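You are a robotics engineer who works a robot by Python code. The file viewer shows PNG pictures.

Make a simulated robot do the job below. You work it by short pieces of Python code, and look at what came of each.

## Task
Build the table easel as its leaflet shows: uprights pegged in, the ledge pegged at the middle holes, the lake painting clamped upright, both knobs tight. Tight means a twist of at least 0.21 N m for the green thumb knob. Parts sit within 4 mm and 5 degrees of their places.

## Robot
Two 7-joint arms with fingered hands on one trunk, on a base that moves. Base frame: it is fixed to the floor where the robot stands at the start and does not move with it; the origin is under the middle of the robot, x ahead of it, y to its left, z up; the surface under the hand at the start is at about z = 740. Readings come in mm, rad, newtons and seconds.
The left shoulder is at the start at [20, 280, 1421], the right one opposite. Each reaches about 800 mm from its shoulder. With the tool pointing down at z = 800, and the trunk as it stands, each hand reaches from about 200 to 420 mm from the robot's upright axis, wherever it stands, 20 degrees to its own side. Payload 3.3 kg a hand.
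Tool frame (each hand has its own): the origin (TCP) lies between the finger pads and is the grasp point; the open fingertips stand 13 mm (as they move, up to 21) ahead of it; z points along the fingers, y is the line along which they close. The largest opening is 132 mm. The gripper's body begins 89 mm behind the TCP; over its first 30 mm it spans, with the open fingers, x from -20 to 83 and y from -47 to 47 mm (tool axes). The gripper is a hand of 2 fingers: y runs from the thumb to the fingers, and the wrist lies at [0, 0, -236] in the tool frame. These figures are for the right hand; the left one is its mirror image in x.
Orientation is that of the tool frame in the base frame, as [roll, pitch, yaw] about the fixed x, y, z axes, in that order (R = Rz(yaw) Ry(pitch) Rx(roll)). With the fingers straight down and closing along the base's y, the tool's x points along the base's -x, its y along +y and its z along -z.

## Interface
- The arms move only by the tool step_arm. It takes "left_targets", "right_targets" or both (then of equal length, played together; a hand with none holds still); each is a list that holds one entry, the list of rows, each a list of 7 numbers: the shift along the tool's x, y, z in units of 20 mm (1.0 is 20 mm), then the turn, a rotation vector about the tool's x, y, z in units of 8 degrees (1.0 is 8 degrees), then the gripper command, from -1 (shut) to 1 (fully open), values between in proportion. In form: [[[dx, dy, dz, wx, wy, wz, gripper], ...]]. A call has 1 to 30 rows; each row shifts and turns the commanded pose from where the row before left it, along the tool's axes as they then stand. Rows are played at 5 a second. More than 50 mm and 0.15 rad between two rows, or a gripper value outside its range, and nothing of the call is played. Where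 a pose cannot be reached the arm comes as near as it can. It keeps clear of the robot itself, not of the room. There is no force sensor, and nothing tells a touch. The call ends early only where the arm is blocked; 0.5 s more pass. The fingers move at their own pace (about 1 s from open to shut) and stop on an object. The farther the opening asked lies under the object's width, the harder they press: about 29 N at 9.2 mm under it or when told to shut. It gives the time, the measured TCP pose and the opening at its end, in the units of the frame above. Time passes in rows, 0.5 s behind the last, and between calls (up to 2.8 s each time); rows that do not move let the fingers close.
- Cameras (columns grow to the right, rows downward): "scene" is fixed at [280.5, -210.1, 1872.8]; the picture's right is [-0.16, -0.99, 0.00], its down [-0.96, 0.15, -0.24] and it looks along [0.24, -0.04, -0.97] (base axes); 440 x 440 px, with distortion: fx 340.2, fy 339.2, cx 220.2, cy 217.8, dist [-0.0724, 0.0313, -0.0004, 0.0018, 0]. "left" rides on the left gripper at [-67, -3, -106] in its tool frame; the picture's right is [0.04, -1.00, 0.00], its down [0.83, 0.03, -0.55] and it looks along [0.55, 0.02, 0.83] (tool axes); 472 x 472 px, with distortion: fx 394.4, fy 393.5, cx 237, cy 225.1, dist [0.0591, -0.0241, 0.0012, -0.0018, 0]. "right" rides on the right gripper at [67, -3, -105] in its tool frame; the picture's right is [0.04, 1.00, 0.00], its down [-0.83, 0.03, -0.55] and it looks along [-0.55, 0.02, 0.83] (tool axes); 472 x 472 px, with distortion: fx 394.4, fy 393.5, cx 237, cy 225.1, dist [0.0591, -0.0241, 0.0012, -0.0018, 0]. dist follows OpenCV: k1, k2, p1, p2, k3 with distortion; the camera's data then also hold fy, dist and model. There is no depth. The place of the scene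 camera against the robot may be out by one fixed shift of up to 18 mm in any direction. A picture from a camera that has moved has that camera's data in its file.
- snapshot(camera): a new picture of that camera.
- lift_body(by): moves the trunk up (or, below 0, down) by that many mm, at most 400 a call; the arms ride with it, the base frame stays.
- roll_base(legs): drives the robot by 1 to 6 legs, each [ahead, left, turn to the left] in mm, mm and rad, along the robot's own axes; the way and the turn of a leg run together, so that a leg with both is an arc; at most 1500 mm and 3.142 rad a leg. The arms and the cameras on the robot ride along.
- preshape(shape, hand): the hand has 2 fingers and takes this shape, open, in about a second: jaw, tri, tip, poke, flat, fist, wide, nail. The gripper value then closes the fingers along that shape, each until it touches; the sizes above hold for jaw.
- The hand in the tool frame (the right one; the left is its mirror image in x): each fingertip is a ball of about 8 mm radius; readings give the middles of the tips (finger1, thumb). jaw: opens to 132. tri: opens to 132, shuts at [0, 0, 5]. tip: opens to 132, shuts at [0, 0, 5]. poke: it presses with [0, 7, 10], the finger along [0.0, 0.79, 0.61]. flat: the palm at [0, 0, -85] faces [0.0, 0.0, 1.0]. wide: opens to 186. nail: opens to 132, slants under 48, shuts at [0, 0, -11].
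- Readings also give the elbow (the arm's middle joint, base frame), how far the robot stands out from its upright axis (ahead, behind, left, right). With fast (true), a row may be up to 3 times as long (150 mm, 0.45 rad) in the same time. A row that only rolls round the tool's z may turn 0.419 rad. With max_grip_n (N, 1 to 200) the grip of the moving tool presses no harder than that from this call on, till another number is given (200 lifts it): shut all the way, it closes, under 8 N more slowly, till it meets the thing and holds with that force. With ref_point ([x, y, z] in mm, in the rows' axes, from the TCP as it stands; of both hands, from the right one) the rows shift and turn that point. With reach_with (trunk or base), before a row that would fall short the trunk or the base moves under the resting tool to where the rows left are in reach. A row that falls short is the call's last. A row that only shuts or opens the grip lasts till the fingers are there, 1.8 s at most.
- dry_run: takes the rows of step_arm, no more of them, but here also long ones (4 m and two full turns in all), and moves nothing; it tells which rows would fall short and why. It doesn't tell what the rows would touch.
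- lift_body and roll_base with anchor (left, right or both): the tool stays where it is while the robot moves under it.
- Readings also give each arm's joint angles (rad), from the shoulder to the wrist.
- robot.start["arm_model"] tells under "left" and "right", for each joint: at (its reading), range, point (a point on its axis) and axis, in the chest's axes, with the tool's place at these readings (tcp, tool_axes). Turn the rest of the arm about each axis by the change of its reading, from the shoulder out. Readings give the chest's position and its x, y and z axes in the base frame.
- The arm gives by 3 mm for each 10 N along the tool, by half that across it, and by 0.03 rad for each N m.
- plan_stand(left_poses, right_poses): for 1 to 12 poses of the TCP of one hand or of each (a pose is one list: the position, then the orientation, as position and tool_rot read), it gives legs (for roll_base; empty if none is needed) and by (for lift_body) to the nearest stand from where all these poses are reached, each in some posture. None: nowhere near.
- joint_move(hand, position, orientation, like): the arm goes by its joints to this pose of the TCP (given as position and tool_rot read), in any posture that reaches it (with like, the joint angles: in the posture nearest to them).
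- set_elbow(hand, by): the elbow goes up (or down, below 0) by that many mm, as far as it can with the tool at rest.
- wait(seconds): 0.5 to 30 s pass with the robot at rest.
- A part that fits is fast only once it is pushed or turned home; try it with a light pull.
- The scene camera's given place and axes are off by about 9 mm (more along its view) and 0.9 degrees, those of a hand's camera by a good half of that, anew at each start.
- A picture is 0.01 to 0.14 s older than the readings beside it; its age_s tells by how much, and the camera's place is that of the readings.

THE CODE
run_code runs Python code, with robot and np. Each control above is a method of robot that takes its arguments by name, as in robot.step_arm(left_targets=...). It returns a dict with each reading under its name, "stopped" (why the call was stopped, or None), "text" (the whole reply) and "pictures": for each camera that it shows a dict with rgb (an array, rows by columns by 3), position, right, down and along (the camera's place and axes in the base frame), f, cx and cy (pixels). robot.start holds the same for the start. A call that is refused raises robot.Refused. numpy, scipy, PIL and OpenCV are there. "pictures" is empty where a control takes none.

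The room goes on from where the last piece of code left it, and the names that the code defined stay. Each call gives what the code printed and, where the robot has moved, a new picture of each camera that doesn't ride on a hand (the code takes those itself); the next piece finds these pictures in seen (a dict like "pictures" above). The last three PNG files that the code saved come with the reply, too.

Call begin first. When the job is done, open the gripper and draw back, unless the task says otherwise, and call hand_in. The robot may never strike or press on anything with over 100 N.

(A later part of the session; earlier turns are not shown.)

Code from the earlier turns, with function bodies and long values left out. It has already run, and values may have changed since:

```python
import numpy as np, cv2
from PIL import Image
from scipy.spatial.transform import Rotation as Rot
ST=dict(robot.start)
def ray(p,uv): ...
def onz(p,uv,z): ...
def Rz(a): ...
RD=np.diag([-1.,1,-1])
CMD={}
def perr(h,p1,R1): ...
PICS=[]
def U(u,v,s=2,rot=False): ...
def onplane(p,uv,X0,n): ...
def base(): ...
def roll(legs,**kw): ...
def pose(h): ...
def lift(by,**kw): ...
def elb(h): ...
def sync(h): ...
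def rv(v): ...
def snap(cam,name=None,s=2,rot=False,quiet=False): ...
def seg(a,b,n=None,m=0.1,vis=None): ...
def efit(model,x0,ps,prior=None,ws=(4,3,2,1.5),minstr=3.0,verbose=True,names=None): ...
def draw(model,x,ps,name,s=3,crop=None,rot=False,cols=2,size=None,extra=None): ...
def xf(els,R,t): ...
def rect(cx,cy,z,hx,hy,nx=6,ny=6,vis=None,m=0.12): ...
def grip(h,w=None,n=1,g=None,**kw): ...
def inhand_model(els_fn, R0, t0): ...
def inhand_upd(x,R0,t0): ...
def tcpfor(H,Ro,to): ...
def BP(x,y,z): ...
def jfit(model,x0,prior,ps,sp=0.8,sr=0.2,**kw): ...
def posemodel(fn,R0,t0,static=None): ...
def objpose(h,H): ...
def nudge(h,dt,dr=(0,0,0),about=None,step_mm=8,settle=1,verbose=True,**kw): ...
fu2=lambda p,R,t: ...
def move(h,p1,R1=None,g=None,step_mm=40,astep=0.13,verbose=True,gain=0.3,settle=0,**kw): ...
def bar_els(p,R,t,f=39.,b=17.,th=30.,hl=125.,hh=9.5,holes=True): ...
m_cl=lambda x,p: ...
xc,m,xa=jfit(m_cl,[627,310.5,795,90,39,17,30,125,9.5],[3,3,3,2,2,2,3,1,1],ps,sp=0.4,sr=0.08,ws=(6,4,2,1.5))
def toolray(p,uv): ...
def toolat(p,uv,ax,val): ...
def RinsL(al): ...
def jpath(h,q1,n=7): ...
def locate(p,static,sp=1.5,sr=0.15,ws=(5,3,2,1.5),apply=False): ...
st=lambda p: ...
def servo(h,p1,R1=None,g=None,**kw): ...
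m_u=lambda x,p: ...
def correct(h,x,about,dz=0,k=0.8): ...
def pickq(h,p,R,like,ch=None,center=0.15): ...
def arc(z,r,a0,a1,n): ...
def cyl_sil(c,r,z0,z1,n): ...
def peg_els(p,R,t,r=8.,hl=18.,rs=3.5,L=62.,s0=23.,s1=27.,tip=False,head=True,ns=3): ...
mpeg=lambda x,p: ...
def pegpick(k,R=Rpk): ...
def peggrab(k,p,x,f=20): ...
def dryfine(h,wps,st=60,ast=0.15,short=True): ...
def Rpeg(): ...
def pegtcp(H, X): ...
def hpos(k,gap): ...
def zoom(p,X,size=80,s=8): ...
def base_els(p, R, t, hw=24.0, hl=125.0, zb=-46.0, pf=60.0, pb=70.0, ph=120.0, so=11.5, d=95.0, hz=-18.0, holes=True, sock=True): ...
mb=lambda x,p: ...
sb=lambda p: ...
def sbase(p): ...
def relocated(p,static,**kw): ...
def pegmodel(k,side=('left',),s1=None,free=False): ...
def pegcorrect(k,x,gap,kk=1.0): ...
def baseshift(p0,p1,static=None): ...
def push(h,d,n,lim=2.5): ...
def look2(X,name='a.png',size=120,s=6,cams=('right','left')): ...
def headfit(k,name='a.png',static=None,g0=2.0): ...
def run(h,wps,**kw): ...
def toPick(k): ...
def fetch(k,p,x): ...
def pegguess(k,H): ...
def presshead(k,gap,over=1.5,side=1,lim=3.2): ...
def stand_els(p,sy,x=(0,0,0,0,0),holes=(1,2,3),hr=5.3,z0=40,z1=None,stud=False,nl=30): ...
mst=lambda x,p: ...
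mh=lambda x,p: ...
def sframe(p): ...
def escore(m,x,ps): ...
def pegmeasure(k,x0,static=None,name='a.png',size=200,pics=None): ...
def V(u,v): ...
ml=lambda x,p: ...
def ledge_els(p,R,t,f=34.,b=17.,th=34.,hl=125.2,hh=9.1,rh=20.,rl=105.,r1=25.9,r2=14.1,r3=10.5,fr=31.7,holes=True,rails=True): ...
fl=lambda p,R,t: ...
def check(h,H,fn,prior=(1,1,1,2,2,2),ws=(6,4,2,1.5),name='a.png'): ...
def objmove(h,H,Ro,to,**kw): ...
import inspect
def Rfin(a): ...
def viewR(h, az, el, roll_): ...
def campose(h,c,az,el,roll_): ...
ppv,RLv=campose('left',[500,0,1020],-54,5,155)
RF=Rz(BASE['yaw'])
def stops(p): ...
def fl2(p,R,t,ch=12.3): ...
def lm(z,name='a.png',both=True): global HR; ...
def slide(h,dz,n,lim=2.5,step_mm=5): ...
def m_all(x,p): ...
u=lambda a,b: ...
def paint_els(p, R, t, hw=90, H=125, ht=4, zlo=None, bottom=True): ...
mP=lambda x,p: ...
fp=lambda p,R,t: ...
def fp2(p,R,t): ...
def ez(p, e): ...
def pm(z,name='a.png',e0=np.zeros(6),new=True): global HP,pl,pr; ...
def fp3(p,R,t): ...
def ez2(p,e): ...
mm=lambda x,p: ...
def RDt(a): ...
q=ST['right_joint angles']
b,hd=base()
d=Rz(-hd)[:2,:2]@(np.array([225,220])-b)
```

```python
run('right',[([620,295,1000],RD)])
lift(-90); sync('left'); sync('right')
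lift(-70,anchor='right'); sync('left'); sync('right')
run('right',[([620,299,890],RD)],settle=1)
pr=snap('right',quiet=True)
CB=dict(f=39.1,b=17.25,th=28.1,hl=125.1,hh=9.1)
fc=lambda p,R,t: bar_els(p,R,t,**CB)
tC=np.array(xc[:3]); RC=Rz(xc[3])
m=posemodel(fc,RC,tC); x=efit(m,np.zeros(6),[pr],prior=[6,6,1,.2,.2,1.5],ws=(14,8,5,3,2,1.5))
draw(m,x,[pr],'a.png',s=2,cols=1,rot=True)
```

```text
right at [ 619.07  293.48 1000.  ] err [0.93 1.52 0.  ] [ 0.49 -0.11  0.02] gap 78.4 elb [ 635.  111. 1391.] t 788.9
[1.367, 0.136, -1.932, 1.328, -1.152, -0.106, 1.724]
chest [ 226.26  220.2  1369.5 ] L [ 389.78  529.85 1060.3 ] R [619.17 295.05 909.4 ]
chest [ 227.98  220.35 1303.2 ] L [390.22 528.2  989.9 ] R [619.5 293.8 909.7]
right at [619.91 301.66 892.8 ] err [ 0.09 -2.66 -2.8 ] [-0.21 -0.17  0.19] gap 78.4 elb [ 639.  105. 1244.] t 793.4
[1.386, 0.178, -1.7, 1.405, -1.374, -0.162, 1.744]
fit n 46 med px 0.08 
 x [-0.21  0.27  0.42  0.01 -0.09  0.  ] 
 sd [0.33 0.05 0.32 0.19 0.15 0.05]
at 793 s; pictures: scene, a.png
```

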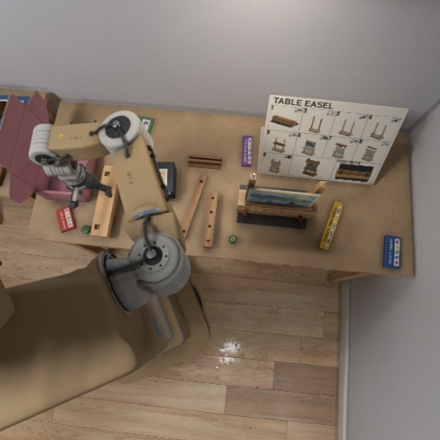

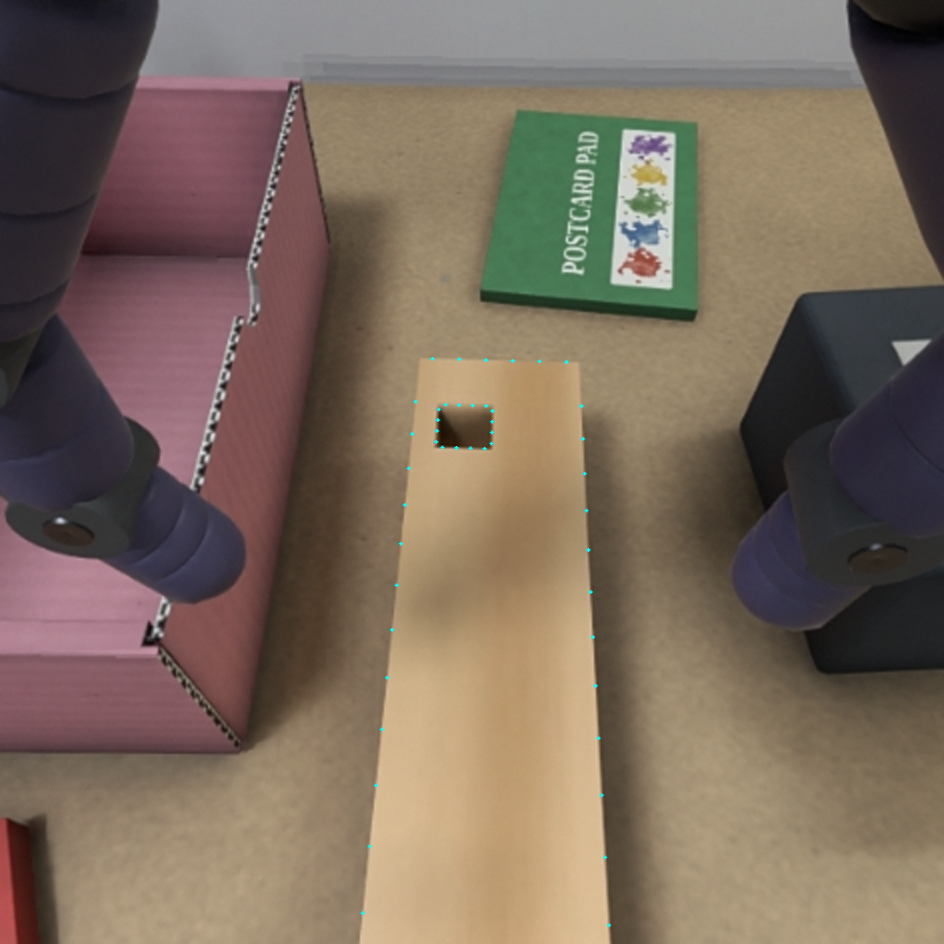

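```python
u=lambda a,b:U(a,b,2,True)
Xb=onz(pr,u(245,750),740.2); Xb2=onz(pr,u(329,240),740.2); print(Xb,Xb2)
for z in (800,820,830,840,850): print(z,onz(pr,u(160,645),z),onz(pr,u(302,85),z))
print(onz(pr,u(815,672),740.2),onz(pr,u(742,432),740.2))
```

```text
[628.79 378.6  740.2 ] [884.21 387.08 740.2 ]
800 [639.71 389.7  800.  ] [917.2  394.75 800.  ]
820 [631.6  380.95 820.  ] [881.69 385.5  820.  ]
830 [627.54 376.57 830.  ] [863.94 380.87 830.  ]
840 [623.49 372.19 840.  ] [846.19 376.24 840.  ]
850 [619.43 367.81 850.  ] [828.43 371.61 850.  ]
[663.56 188.31 740.2 ] [767.92 197.18 740.2 ]
at 793 s; pictures: none, as the robot has not moved
```

```python
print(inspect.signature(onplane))
p_=PICS[200]; t_=np.array([663.4,-272.4,861.2])
def ony(p,uv,y):
    o,d=ray(p,uv); return o+d*(y-o[1])/d[1]
for nm,uv,dy in [('knuckle',(822,455),-4.5+8),('knuckle outer',(853,462),-4.5),('mid',(743,517),-2+8),('tip',(705,562),0)]:
    print(nm,ony(p_,u(*uv),t_[1]+dy)-t_)
```

```text
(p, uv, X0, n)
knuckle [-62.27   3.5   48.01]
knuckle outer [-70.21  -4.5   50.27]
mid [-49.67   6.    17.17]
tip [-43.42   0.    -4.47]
at 793 s; pictures: none, as the robot has not moved
```

```python
tC2=tC+x[:3]; RC2=Rz(x[5])@RC
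yawc=np.degrees(np.arctan2(RC2[1,0],RC2[0,0]))-90
Rc_=Rz(yawc)@RDt(3)
cC=tC2+RC2@[(-39.1+17.25)/2,0,-12.5]
pg=cC-5*Rc_[:,2]; print(pg)
grip('right',70,n=2,max_grip_n=200)
run('right',[(pg+[0,0,50],Rc_)],step_mm=20,settle=1)
move('right',pg+[0,0,25],Rc_,step_mm=12,settle=1)
pr=snap('right',quiet=True)
m=posemodel(fc,RC2,tC2); x=efit(m,np.zeros(6),[pr],prior=[2,2,1,.2,.2,1],ws=(6,3,2,1.5))
t,R=pr['tcp']; print('tcp to target',cC+x[:3]-t)
draw(m,x,[pr],'a.png',s=2,cols=1,rot=True)
```

```text
[627.06 299.47 788.68]
right gap 69.5 [[0.2, 42.6, 6.2], [0.2, -43.5, 5.6]] pos [619.61 302.   892.5 ]
right at [624.82 300.68 839.7 ] err [ 2.23 -1.22 -1.02] [0.09 0.04 0.3 ] gap 70.1 elb [ 630.  115. 1221.] t 795.6
[1.323, 0.127, -1.845, 1.302, -1.215, -0.216, 1.7]
right at [626.51 301.34 812.9 ] err [ 0.54 -1.87  0.78] [0.09 0.04 0.3 ] gap 70.1 elb [ 621.  116. 1204.] t 796.5
fit n 45 med px 0.12 
 x [ 0.28  0.64 -0.08  0.   -0.18  0.04] 
 sd [0.31 0.04 0.14 0.17 0.1  0.03]
tcp to target [  1.09  -1.23 -29.29]
at 797 s; pictures: scene, a.png
```

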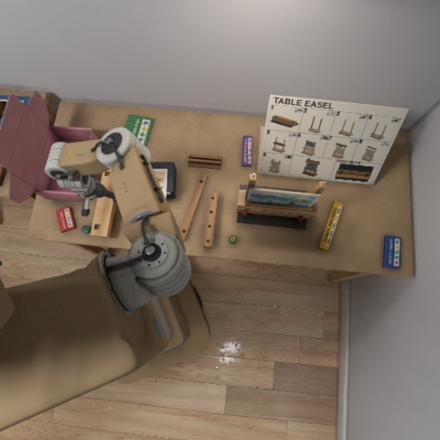

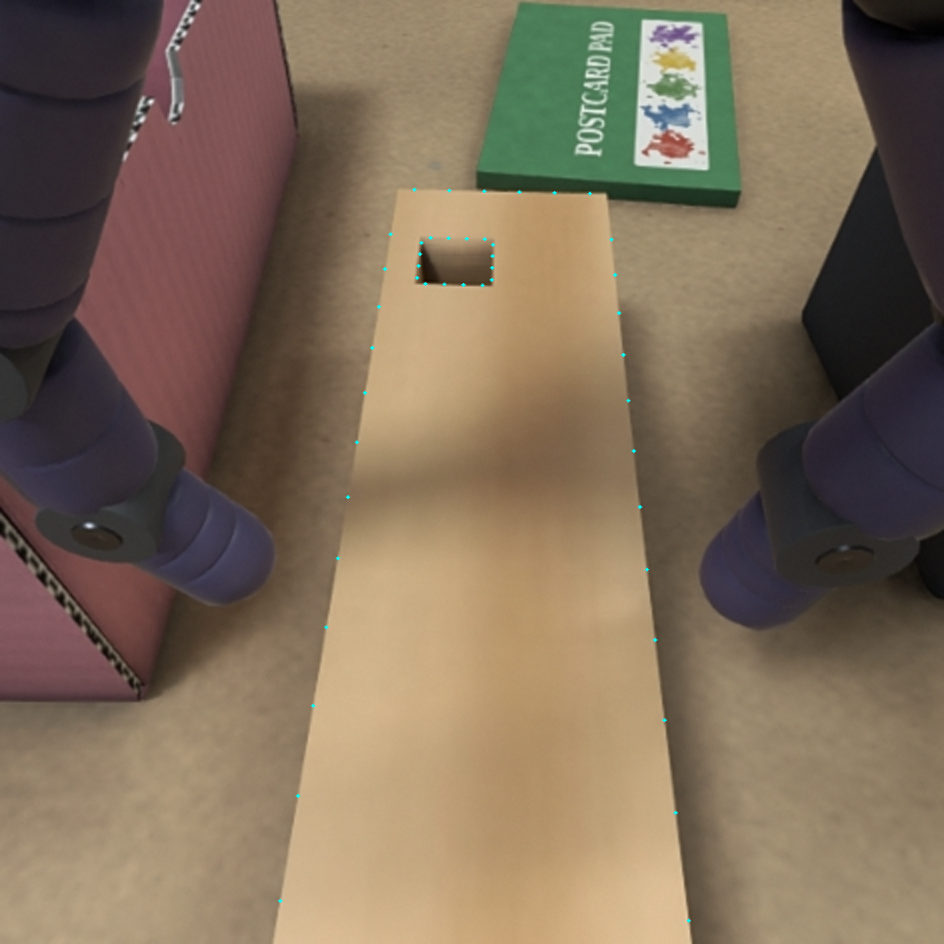

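```python
tC3=tC2+x[:3]; RC3=Rz(x[5])@RC2
nudge('right',[0.8,-1.0,-24.3],step_mm=8)
grip('right',60,n=2); grip('right',g=-1,n=3,max_grip_n=200)
t,R=pose('right'); HC=(R.T@RC3,R.T@(tC3-t))
HC=check('right',HC,fc,prior=(1.5,1.5,1,1,1,1),name='b.png')
for i in range(2): nudge('right',[0,0,20],step_mm=6,settle=0)
HC=check('right',HC,fc,prior=(1,1,1,1,2,1))
print(HC,objpose('right',HC))
```

```text
right at [627.15 300.88 789.3 ] err [ 0.54 -1.86 -0.15] [0.12 0.03 0.21] gap 70.1 elb [ 613.  118. 1190.] t 797.6
right gap 62.2 [[-0.1, 38.5, 6.1], [0.7, -38.9, 4.4]] pos [626.83 301.32 789.2 ]
right gap 49.8 [[-0.1, 33.5, 5.2], [-0.8, -32.3, 4.5]] pos [628.13 299.9  789.7 ]
fit n 44 med px 0.12 
 x [-0.42  0.14 -1.55  0.23 -0.42 -0.01] 
 sd [0.3  0.03 0.11 0.24 0.08 0.03]
right at [627.04 300.13 810.4 ] err [ 0.66 -1.1  -1.25] [0.06 0.03 0.21] gap 49.8 elb [ 621.  117. 1201.] t 802.4
right at [628.24 298.69 829.8 ] err [-0.55  0.34 -0.65] [0.06 0.03 0.21] gap 49.8 elb [ 629.  114. 1214.] t 803.6
fit n 43 med px 0.14 
 x [ 0.05 -0.01 -0.    0.18  0.08  0.01] 
 sd [0.29 0.03 0.11 0.28 0.08 0.03]
(array([[ 0.01,  1.  , -0.05],
       [ 1.  , -0.01,  0.01],
       [ 0.01, -0.05, -1.  ]]), array([-0.07, 11.32, -7.93])) (array([[-0.  , -1.  , -0.01],
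       [ 1.  , -0.  ,  0.01],
       [-0.01, -0.01,  1.  ]]), array([627.93, 310.03, 837.7 ]))
at 804 s; pictures: scene, b.png, a.png
```

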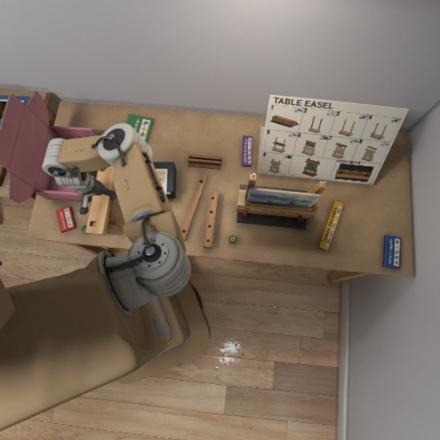

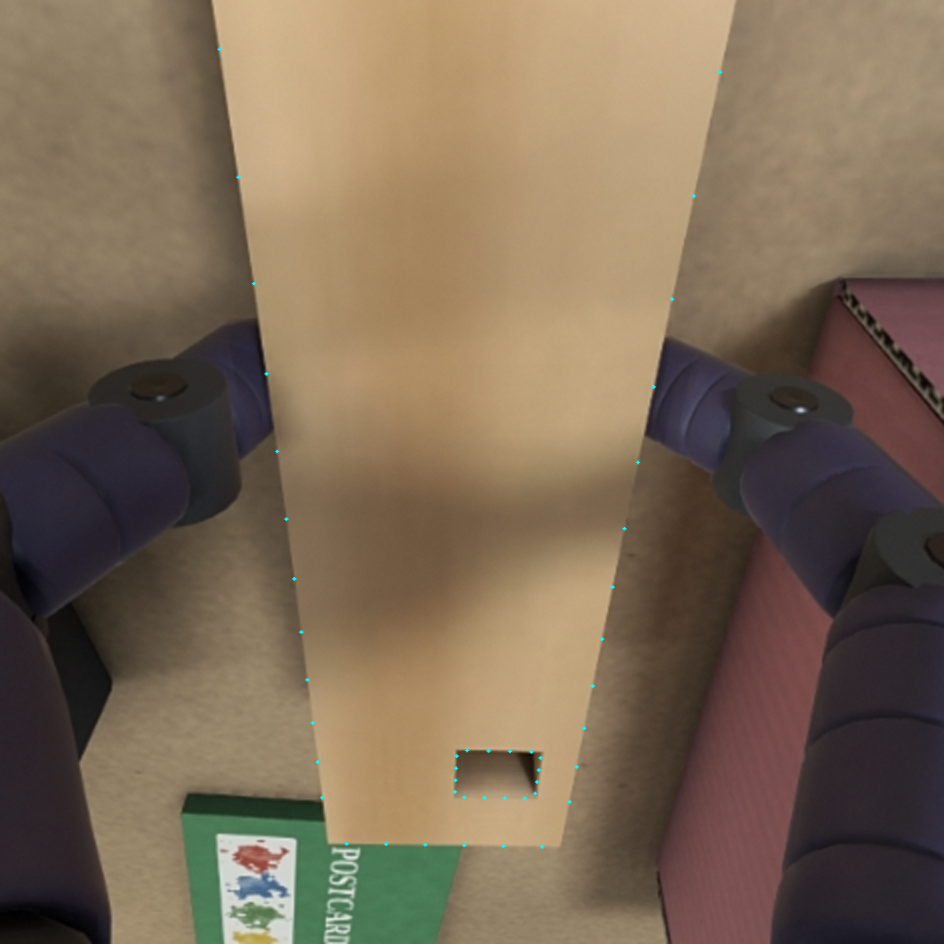

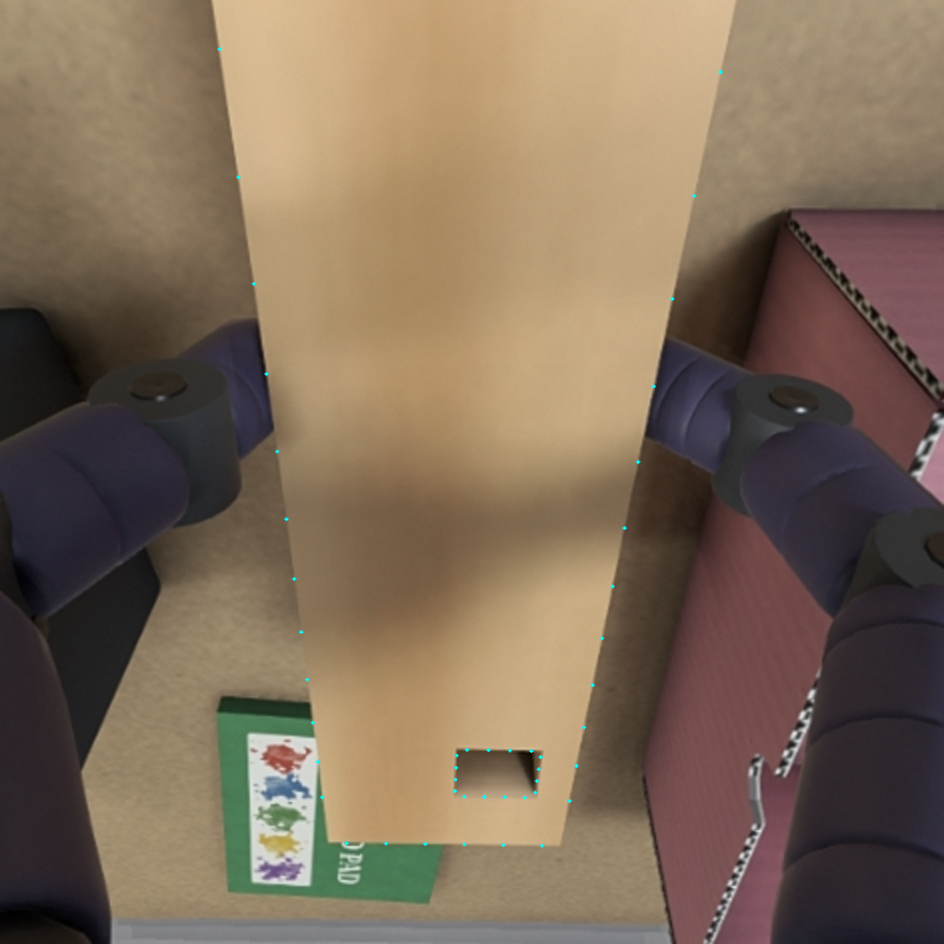

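```python
lift(163); sync('left'); sync('right')
b,hd=base()
Rrel=Rz(hd); tgt=np.r_[b,0]+Rrel@[345,-280,1140]
wp=[tcpfor(HC,Rz(60),[635,220,1060]),tcpfor(HC,Rrel,tgt)]
print(dryfine('right',wp,st=40))
run('right',wp,step_mm=25,astep=0.09)
HC=check('right',HC,fc,prior=(1,1,1,1,2,1))
print(objpose('right',HC))
```

```text
chest [ 226.32  221.15 1460.3 ] L [ 389.64  528.05 1153.  ] R [628.71 300.06 992.  ]
[4, 8] every row is in reach
right at [ 648.4   137.08 1131.7 ] err [-1.01  1.14  0.32] [-0.33  0.22 -0.31] gap 49.3 elb [ 668.  -43. 1500.] t 809.4
[1.784, 0.691, -1.974, 2.094, -1.3, -0.009, 2.941]
fit n 44 med px 0.12 
 x [-0.26  0.18  0.14 -0.04 -0.33  0.04] 
 sd [0.28 0.03 0.11 0.23 0.08 0.03]
(array([[ 0.87, -0.5 , -0.01],
       [ 0.5 ,  0.87, -0.  ],
       [ 0.01, -0.  ,  1.  ]]), array([ 658.26,  142.81, 1139.63]))
at 809 s; pictures: scene, a.png
```

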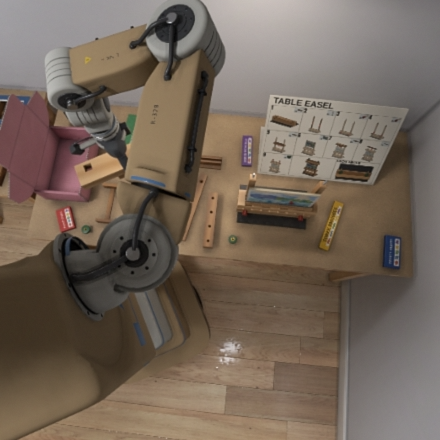

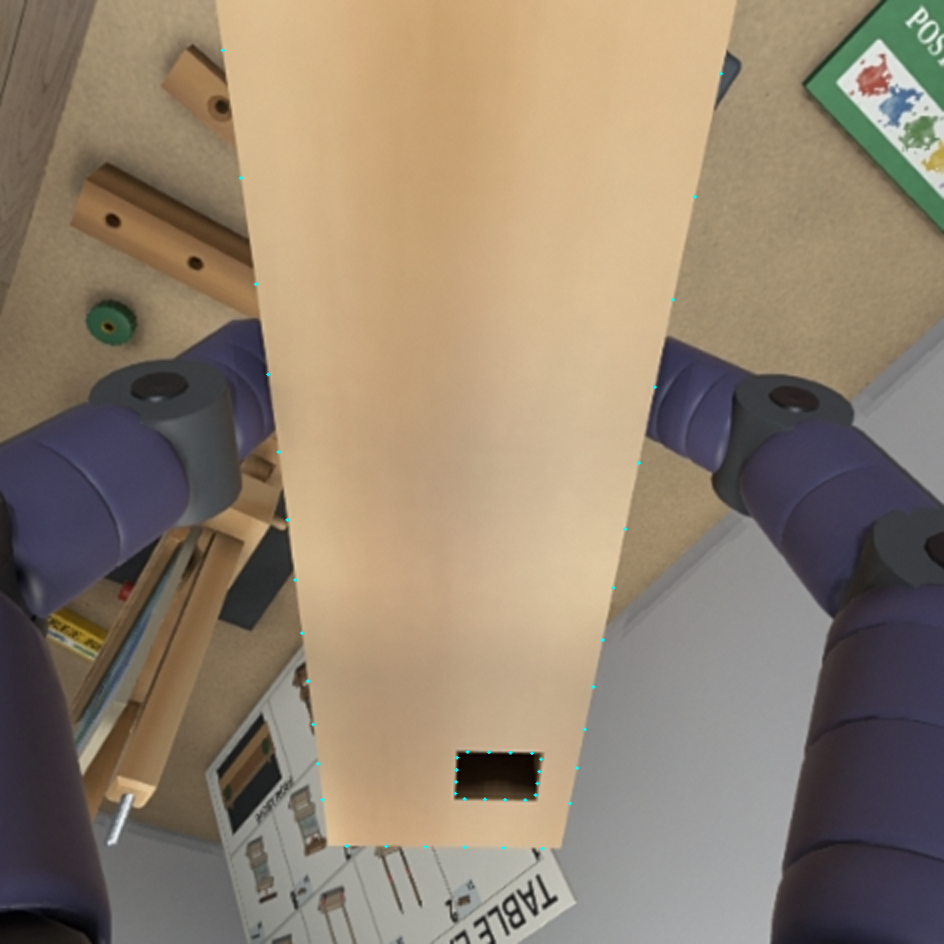

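```python
roll([[0,0,float(np.radians(-base()[1]))]]); sync('left'); sync('right')
b,hd=base()
d=Rz(-hd)[:2,:2]@(np.array([258,15])-b)
roll([[float(d[0]),float(d[1]),float(np.radians(-hd))]]); sync('left'); sync('right')
print(objpose('right',HC),pose('left')[0])
run('right',[tcpfor(HC,RF,BP(0,0,1130))],step_mm=20,settle=1)
ppv2,RLv2=campose('left',[530,-10,990],-58,15,155)
run('left',[(ppv2+[-30,100,30],RLv2),(ppv2,RLv2)],settle=1)
pl=snap('left','a.png',rot=True)
HC=check('right',HC,fc,prior=(1,1,1,1,2,1),name='b.png')
```

```text
base T (array([225.77, 216.56]), np.float64(-0.3260857914537336)) stands out [396.0, 302.0, 626.0, 513.0]
base T (array([256.  ,   8.58]), np.float64(-0.15419845291448553)) stands out [397.0, 301.0, 625.0, 515.0]
(array([[ 1.  , -0.01, -0.  ],
       [ 0.01,  1.  , -0.  ],
       [ 0.  ,  0.  ,  1.  ]]), array([ 598.76, -265.08, 1138.98])) [ 555.16  202.63 1153.  ]
right at [ 658.57 -271.37 1121.2 ] err [ 0.79 -1.06  0.95] [ 0.26 -0.18 -0.03] gap 49.3 elb [ 534. -403. 1502.] t 814.8
[1.772, 0.578, -2.046, 1.696, -1.227, 0.099, 2.674]
left at [ 592.85 -114.25 1021.8 ] err [ 0.24  0.17 -1.46] [-0.09  0.25  0.1 ] gap 132.1 elb [ 369.  303. 1184.] t 818.5
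[0.272, 0.103, -0.955, 1.244, -0.384, 0.059, -0.929]
pic 227 left [533.47  -8.07 996.53]
fit n 42 med px 0.10 
 x [0.1  0.06 0.06 0.02 0.   0.02] 
 sd [0.3  0.03 0.11 0.25 0.08 0.03]
at 818 s; pictures: scene, a.png, b.png
```

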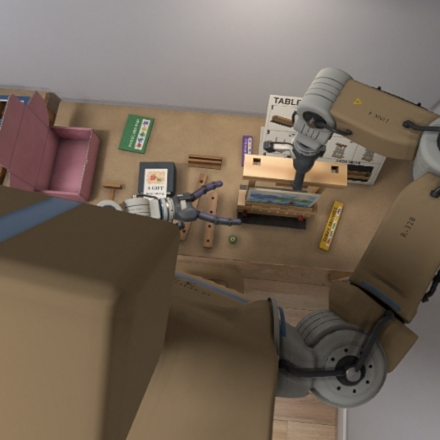

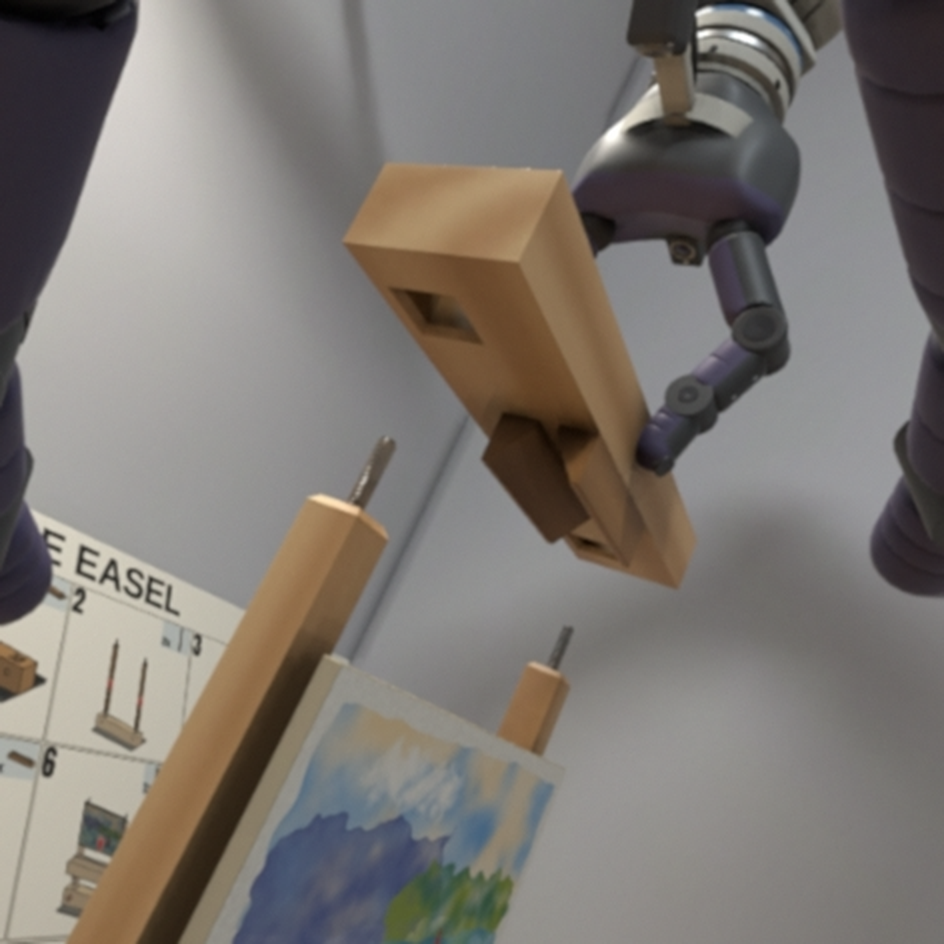

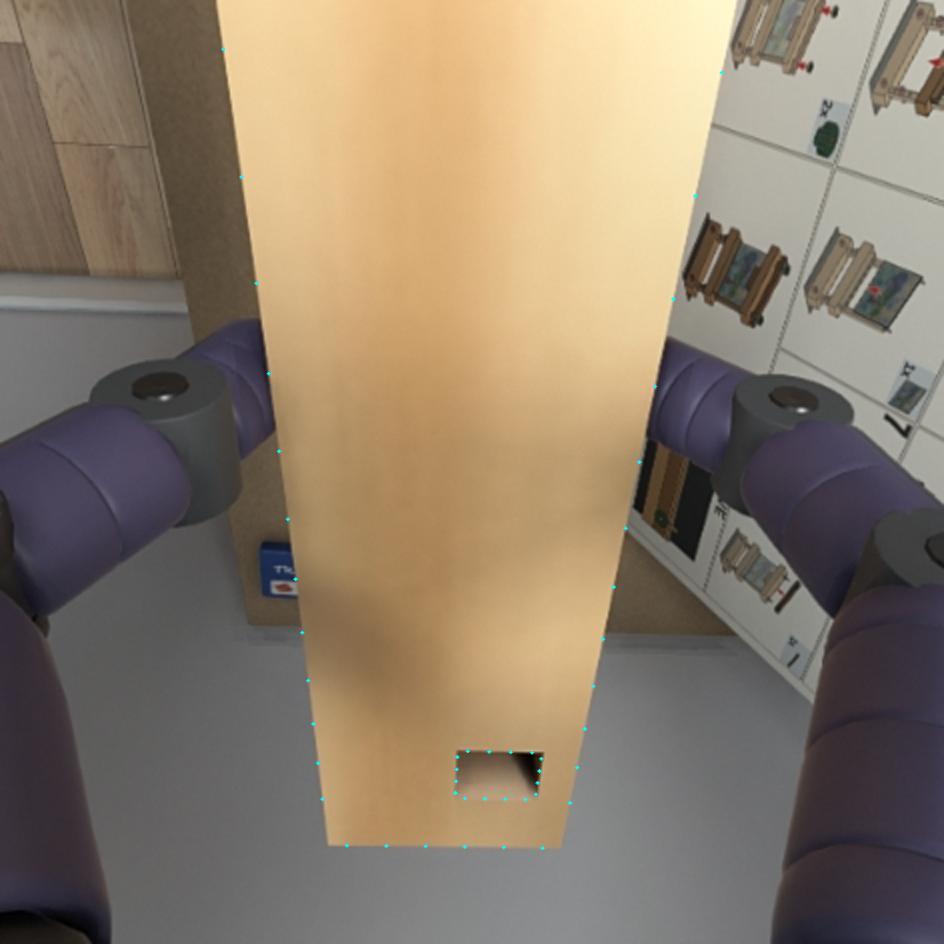

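```python
def fc2(p,R,t,ch=12.3,holes=True):
    if p['cam']=='right': return fc(p,R,t)
    f,b,th,hl=CB['f'],CB['b'],CB['th'],CB['hl']
    E=[seg([-f,hl,0],[b,hl,0],8),seg([-f,hl,-th],[b,hl,-th],8),seg([-f,hl,-th],[-f,hl,0],4),seg([b,hl,-th],[b,hl,0],4),seg([-f,-hl,-th],[-f,-hl,0],4),
       seg([-f,hl,0],[-f,20,0],12),seg([-f,-hl,0],[-f,-50,0],6),seg([-f,hl,-th],[-f,20,-th],12),seg([b,hl,-th],[b,40,-th],10),seg([-f,-hl,-th],[-10,-hl,-th],4)]
    if holes: E+=rect(0,95.1,-th,ch,ch,5,5)
    return xf(E,R,t)
def utop(e,s,z=1037):
    k=0 if s>0 else 2
    return BP(np.radians(e[k+1])*(z-774),s*95.28-np.radians(e[k])*(z-774),z)
def ups(p,e,z0=248,stud=True):
    E=stand_els(p,1,[0,0,e[0],e[1],0],holes=(),z0=170,stud=stud,nl=16)+stand_els(p,-1,[0,0,e[2],e[3],0],holes=(),z0=z0,stud=stud,nl=6)
    return E
EU=np.array([0.1,-0.6,0.1,-0.4])
def cm(z,name='a.png',new=True,holes=True,stud=True):
    global HC,pl
    if new:
        pl=snap('left',quiet=True); pr=snap('right',quiet=True)
        m0=inhand_model(fc,*HC); x0=efit(m0,np.zeros(6),[pr],prior=(1,1,1,1,2,1),ws=(6,4,2,1.5),verbose=False); HC=inhand_upd(x0,*HC)
    tt=BP(0,0,z); Ro,to=objpose('right',HC); x0=np.r_[to-tt,np.degrees(Rot.from_matrix(Ro@RF.T).as_rotvec())]; print('from grip',x0)
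    mm=lambda x,p: fc2(p,rv(np.radians(x[3:6]))@RF,tt+x[:3],holes=holes)+ups(p,x[6:],stud=stud)
    x,m,xa=jfit(mm,np.r_[x0,EU],[2,2,2,.5,.5,.4,.3,.3,.3,.3],[pl],sp=1.5,sr=.2,ws=(6,4,3,2,1.5))
    draw(m,xa,[pl],name,s=3,cols=1,rot=True,crop=BP(0,30,z-50),size=320)
    Rr=rv(np.radians(x[3:6]))@RF; ds=[]
    for s in (1,-1):
        hpos=tt+x[:3]+Rr@[0,s*95.1,-CB['th']]; d=hpos-utop(x[6:],s); ds.append(d); print('hole',s,'minus top',d)
    return x,ds
x,ds=cm(1130,new=False)
```

```text
from grip [ 0.28 -0.4  -0.26 -0.15 -0.25  0.03]
x [ 0.1   0.87  0.06  0.05 -0.54 -0.01  0.33 -0.5   0.37 -0.58] 
cams [[-0.1  -1.13 -1.91  0.04 -0.    0.1 ]]
hole 1 minus top [ 2.65  2.23 65.05]
hole -1 minus top [ 3.02  2.77 64.88]
at 818 s; pictures: a.png
```

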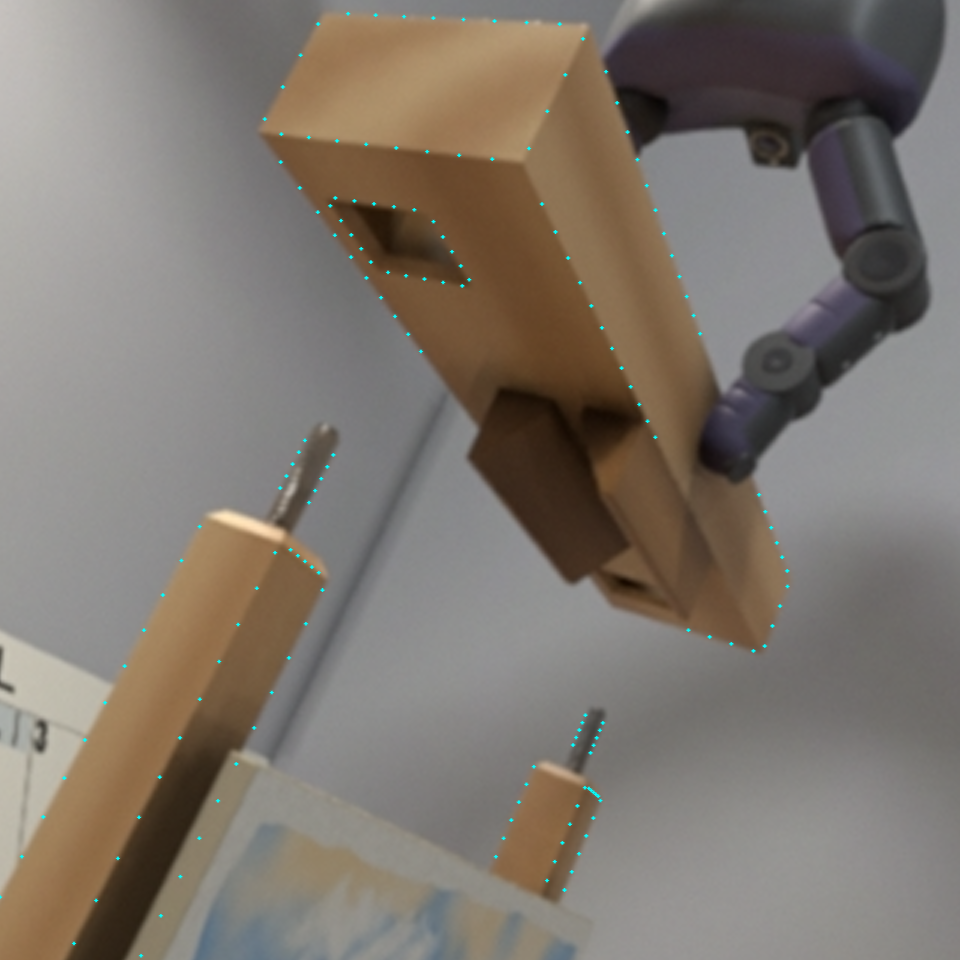

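```python
def ccorr(x,ds,dz,k=0.8,pitch=-0.4):
    d=(ds[0]+ds[1])/2; yaw=np.degrees((ds[1][0]-ds[0][0])/190.2)
    Ro,to=objpose('right',HC)
    nudge('right',[-k*d[0],-k*d[1],dz],(-k*x[3],-k*(x[4]-pitch),-k*yaw),about=to+[0,0,-28],step_mm=8)
ccorr(x,ds,-38)
x,ds=cm(1092)
```

```text
right at [ 656.41 -274.94 1084.5 ] err [ 0.48  0.86 -0.61] [0.03 0.1  0.  ] gap 49.4 elb [ 535. -400. 1480.] t 820.5
from grip [-2.88 -2.46  0.26 -0.11  0.05 -0.11]
x [-2.41  0.19 -0.06 -0.05 -0.22 -0.1   0.25 -0.46  0.45 -0.52] 
cams [[-1.34 -2.4   1.78  0.16  0.01  0.08]]
hole 1 minus top [-0.05  1.15 26.76]
hole -1 minus top [-0.09  2.4  26.92]
at 820 s; pictures: scene, a.png
```

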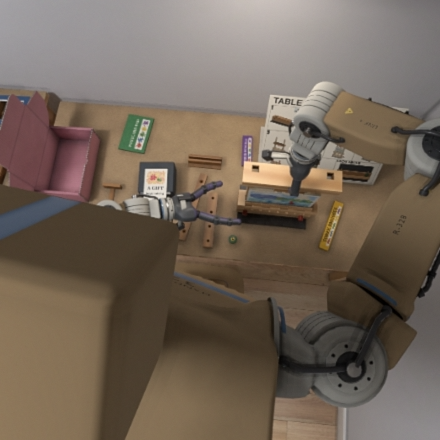

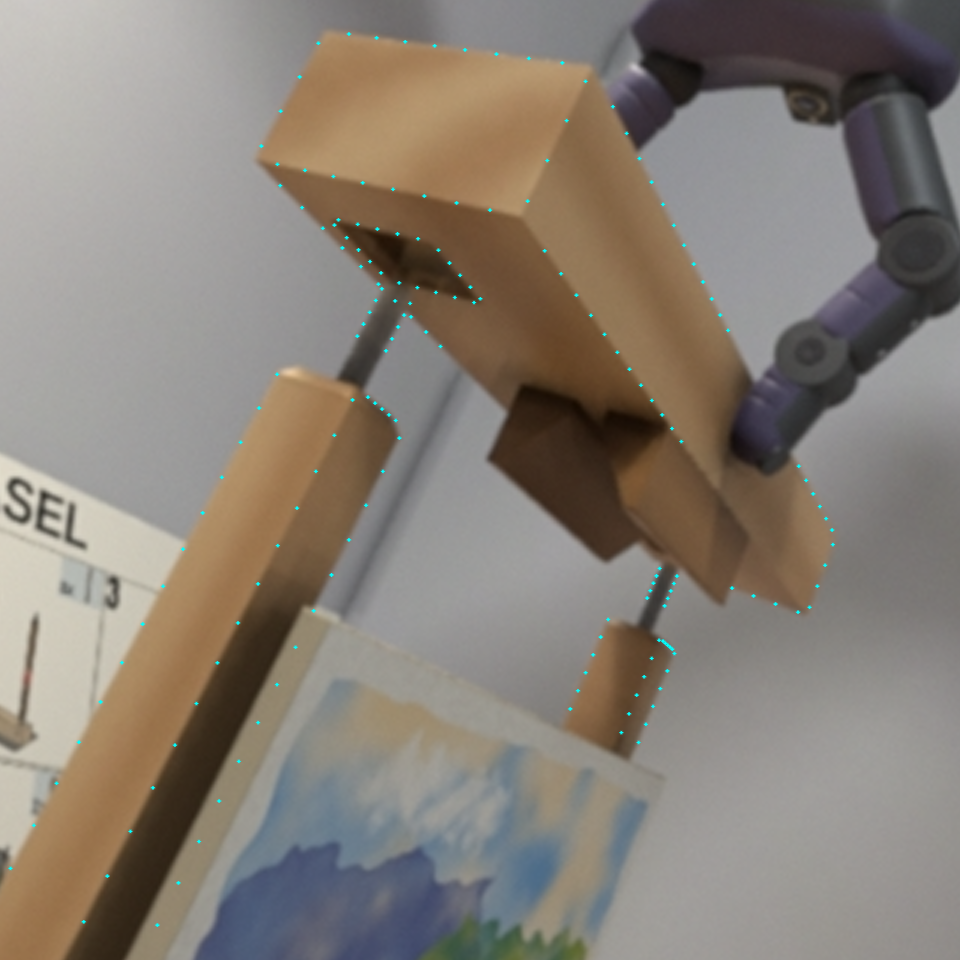

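```python
def ups(p,e,z0=248,stud=True):
    E=stand_els(p,1,[0,0,e[0],e[1],0],holes=(),z0=245,stud=stud,nl=8)+stand_els(p,-1,[0,0,e[2],e[3],0],holes=(),z0=z0,stud=stud,nl=6)
    R=rv(np.radians([e[0],e[1],0]))@RF; c=BP(0,95.28,774)
    E+=xf([seg([9,9,140],[9,9,230],12),seg([-9,9,140],[-9,9,230],12)],R,c)
    return E
ccorr(x,ds,-20,k=0.7)
x,ds=cm(1072,stud=False)
```

```text
right at [ 657.99 -275.46 1064.2 ] err [-1.1   0.12 -0.34] [ 0.06 -0.14 -0.04] gap 49.4 elb [ 536. -396. 1467.] t 821.4
from grip [-1.28 -2.88 -0.1  -0.23  0.2  -0.06]
x [-1.49 -1.81  0.33 -0.04 -0.26 -0.07  0.38 -0.42  0.31 -0.63] 
cams [[-1.25 -2.18  0.21  0.02 -0.03  0.07]]
hole 1 minus top [ 0.68 -0.26  7.16]
hole -1 minus top [ 1.41 -0.23  7.3 ]
at 821 s; pictures: scene, a.png
```

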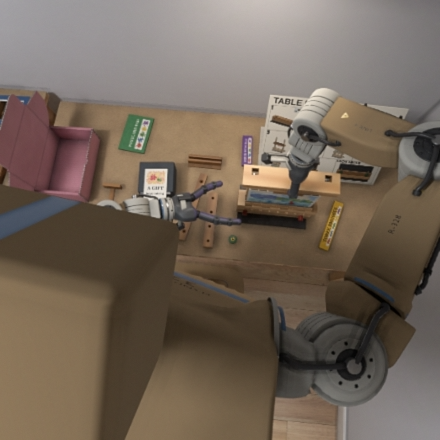

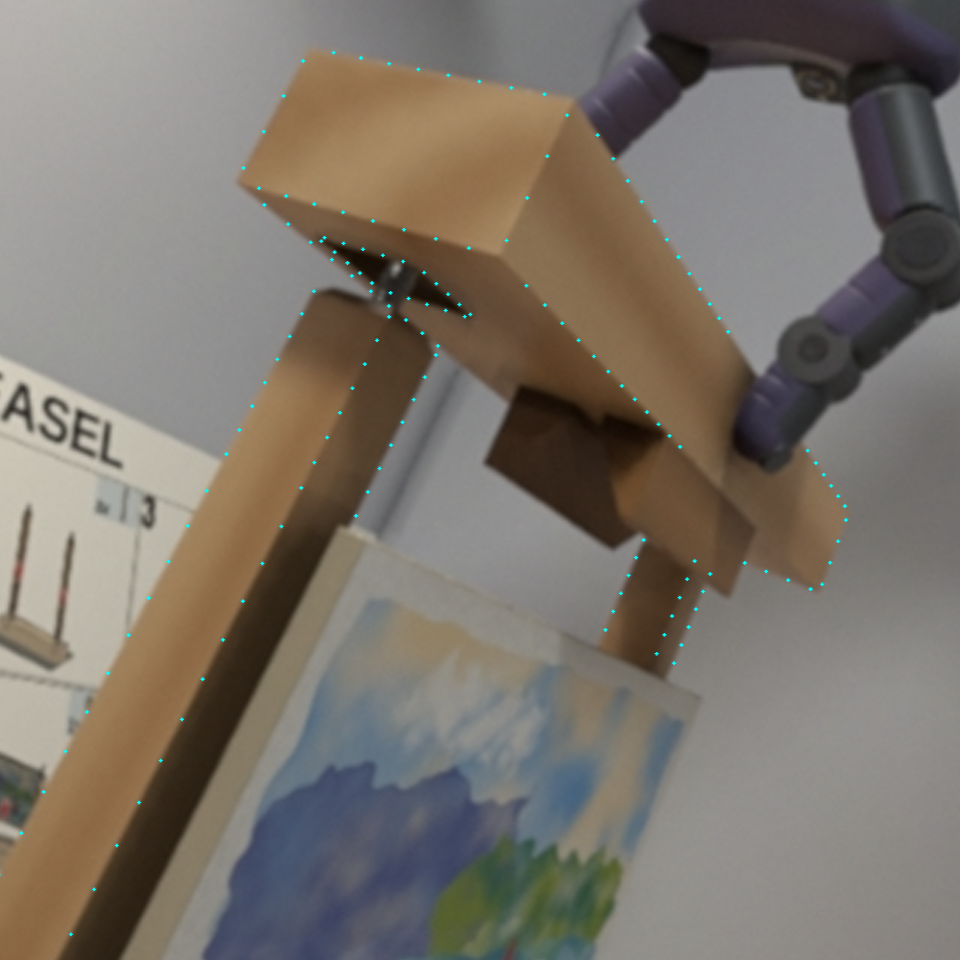

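```python
ccorr(x,ds,-5,k=0.6)
ok=slide('right',-3.5,5,step_mm=3,lim=3)
print(ok,objpose('right',HC)[1])
pl=snap('left',quiet=True)
Image.fromarray(zoom(pl,BP(-15,40,1010),240,4)[::-1,::-1]).save('a.png')
```

```text
right at [ 656.05 -276.7  1059.1 ] err [ 0.19  1.52 -0.26] [ 0.2  -0.06 -0.07] gap 49.4 elb [ 539. -395. 1462.] t 822.0
pos [ 656.44 -275.04 1056.  ] lag [-0.2  -0.13 -0.66] [ 0.14 -0.17 -0.12] gap 49.4
pos [ 656.53 -275.02 1053.  ] lag [-0.29 -0.16 -1.16] [ 0.14 -0.06 -0.24] gap 49.4
pos [ 655.27 -274.94 1048.8 ] lag [ 0.97 -0.24 -0.46] [ 0.14 -0.17 -0.23] gap 49.4
pos [ 656.52 -273.78 1046.1 ] lag [-0.28 -1.39 -1.26] [ 0.14 -0.17 -0.12] gap 49.4
pos [ 657.16 -273.09 1041.9 ] lag [-0.92 -2.08 -0.56] [ 0.14 -0.17 -0.12] gap 49.4
True [ 668.7  -272.94 1049.61]
at 826 s; pictures: scene, a.png
```

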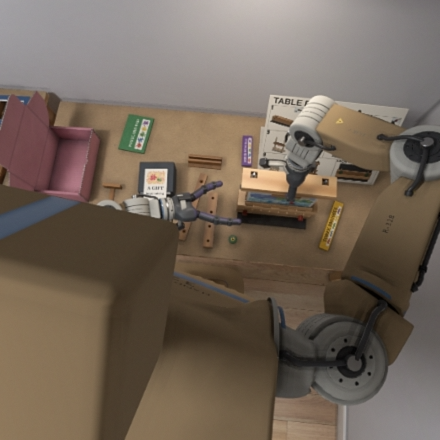

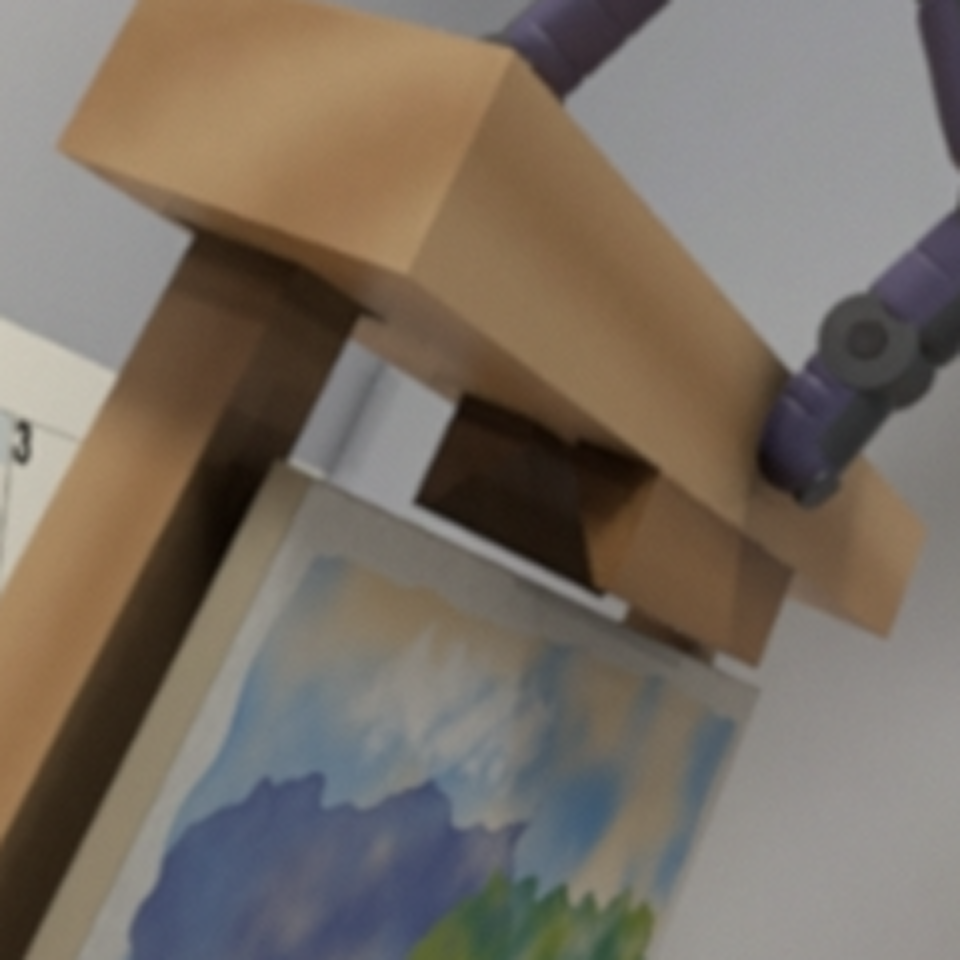

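```python
ok=slide('right',-3.5,4,step_mm=3,lim=3)
pl=snap('left',quiet=True); a=zoom(pl,BP(-15,40,1010),220,4)[::-1,::-1]
if ok: ok=slide('right',-2,5,step_mm=3,lim=2.5)
print(ok,objpose('right',HC)[1])
pl=snap('left',quiet=True)
Image.fromarray(np.hstack([a,zoom(pl,BP(-15,40,1010),220,4)[::-1,::-1]])).save('a.png')
```

```text
pos [ 655.5  -274.25 1039.5 ] lag [ 0.73 -0.92 -1.66] [ 0.14 -0.17 -0.23] gap 49.4
pos [ 655.96 -275.58 1035.2 ] lag [ 0.28  0.41 -0.86] [ 0.14 -0.17 -0.23] gap 49.4
pos [ 657.72 -274.81 1032.3 ] lag [-1.48 -0.37 -1.46] [ 0.14 -0.06 -0.24] gap 49.4
pos [ 656.02 -275.05 1028.2 ] lag [ 0.21 -0.13 -0.86] [ 0.14 -0.06 -0.24] gap 49.4
pos [ 656.64 -274.26 1028.8 ] lag [-0.41 -0.91 -3.46] [ 0.14 -0.06 -0.24] gap 49.4
False [ 668.17 -274.09 1036.54]
at 830 s; pictures: scene, a.png
```

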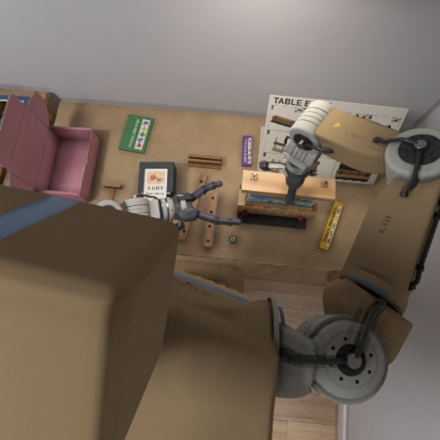

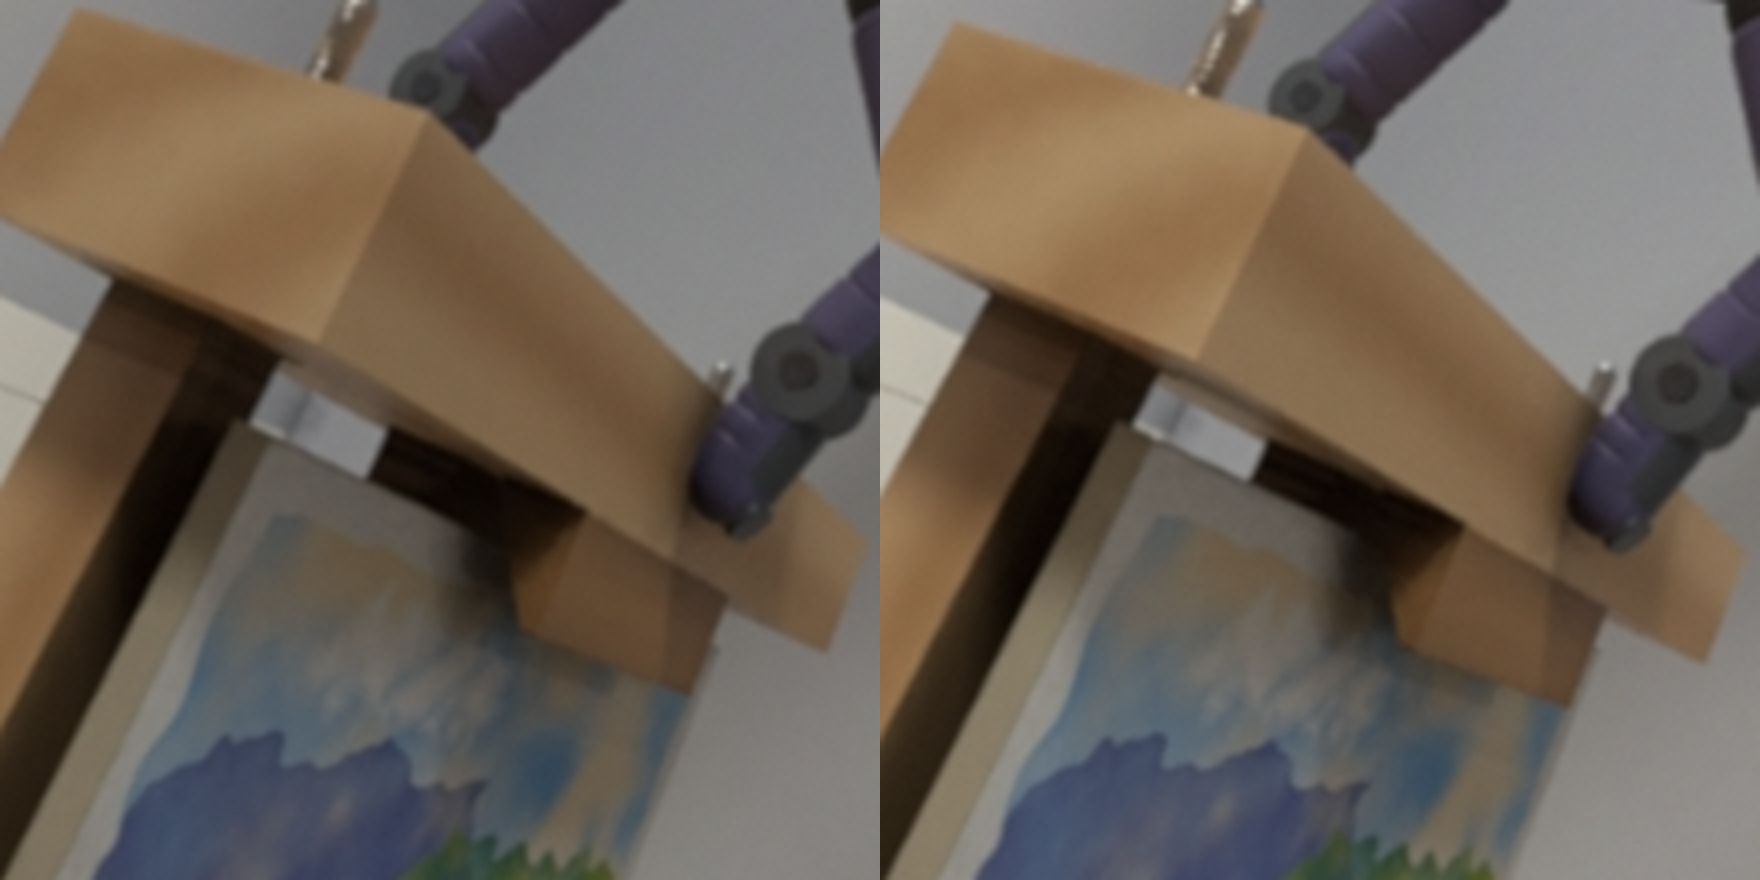

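```python
ims=[]
for i in range(5):
    nudge('right',[0.1,0,-2],step_mm=3,verbose=False); e=perr('right',*CMD['right'])[0]; print(pose('right')[0],e)
    pl=snap('left',quiet=True); ims.append(zoom(pl,BP(-20,80,1005),100,4)[::-1,::-1])
    if e[2]<-3.8: break
Image.fromarray(np.hstack(ims)).save('a.png')
Image.fromarray(zoom(pl,BP(-15,40,1010),240,4)[::-1,::-1]).save('b.png')
```

```text
[ 657.07 -275.49 1025.6 ] [-0.73  0.32 -2.26]
[ 655.38 -276.15 1023.3 ] [ 1.05  0.97 -1.96]
[ 656.2  -275.31 1020.1 ] [ 0.34  0.14 -0.76]
[ 658.19 -273.85 1019.3 ] [-1.55 -1.32 -1.96]
[ 658.46 -273.68 1018.9 ] [-1.72 -1.49 -3.56]
at 834 s; pictures: scene, a.png, b.png
```

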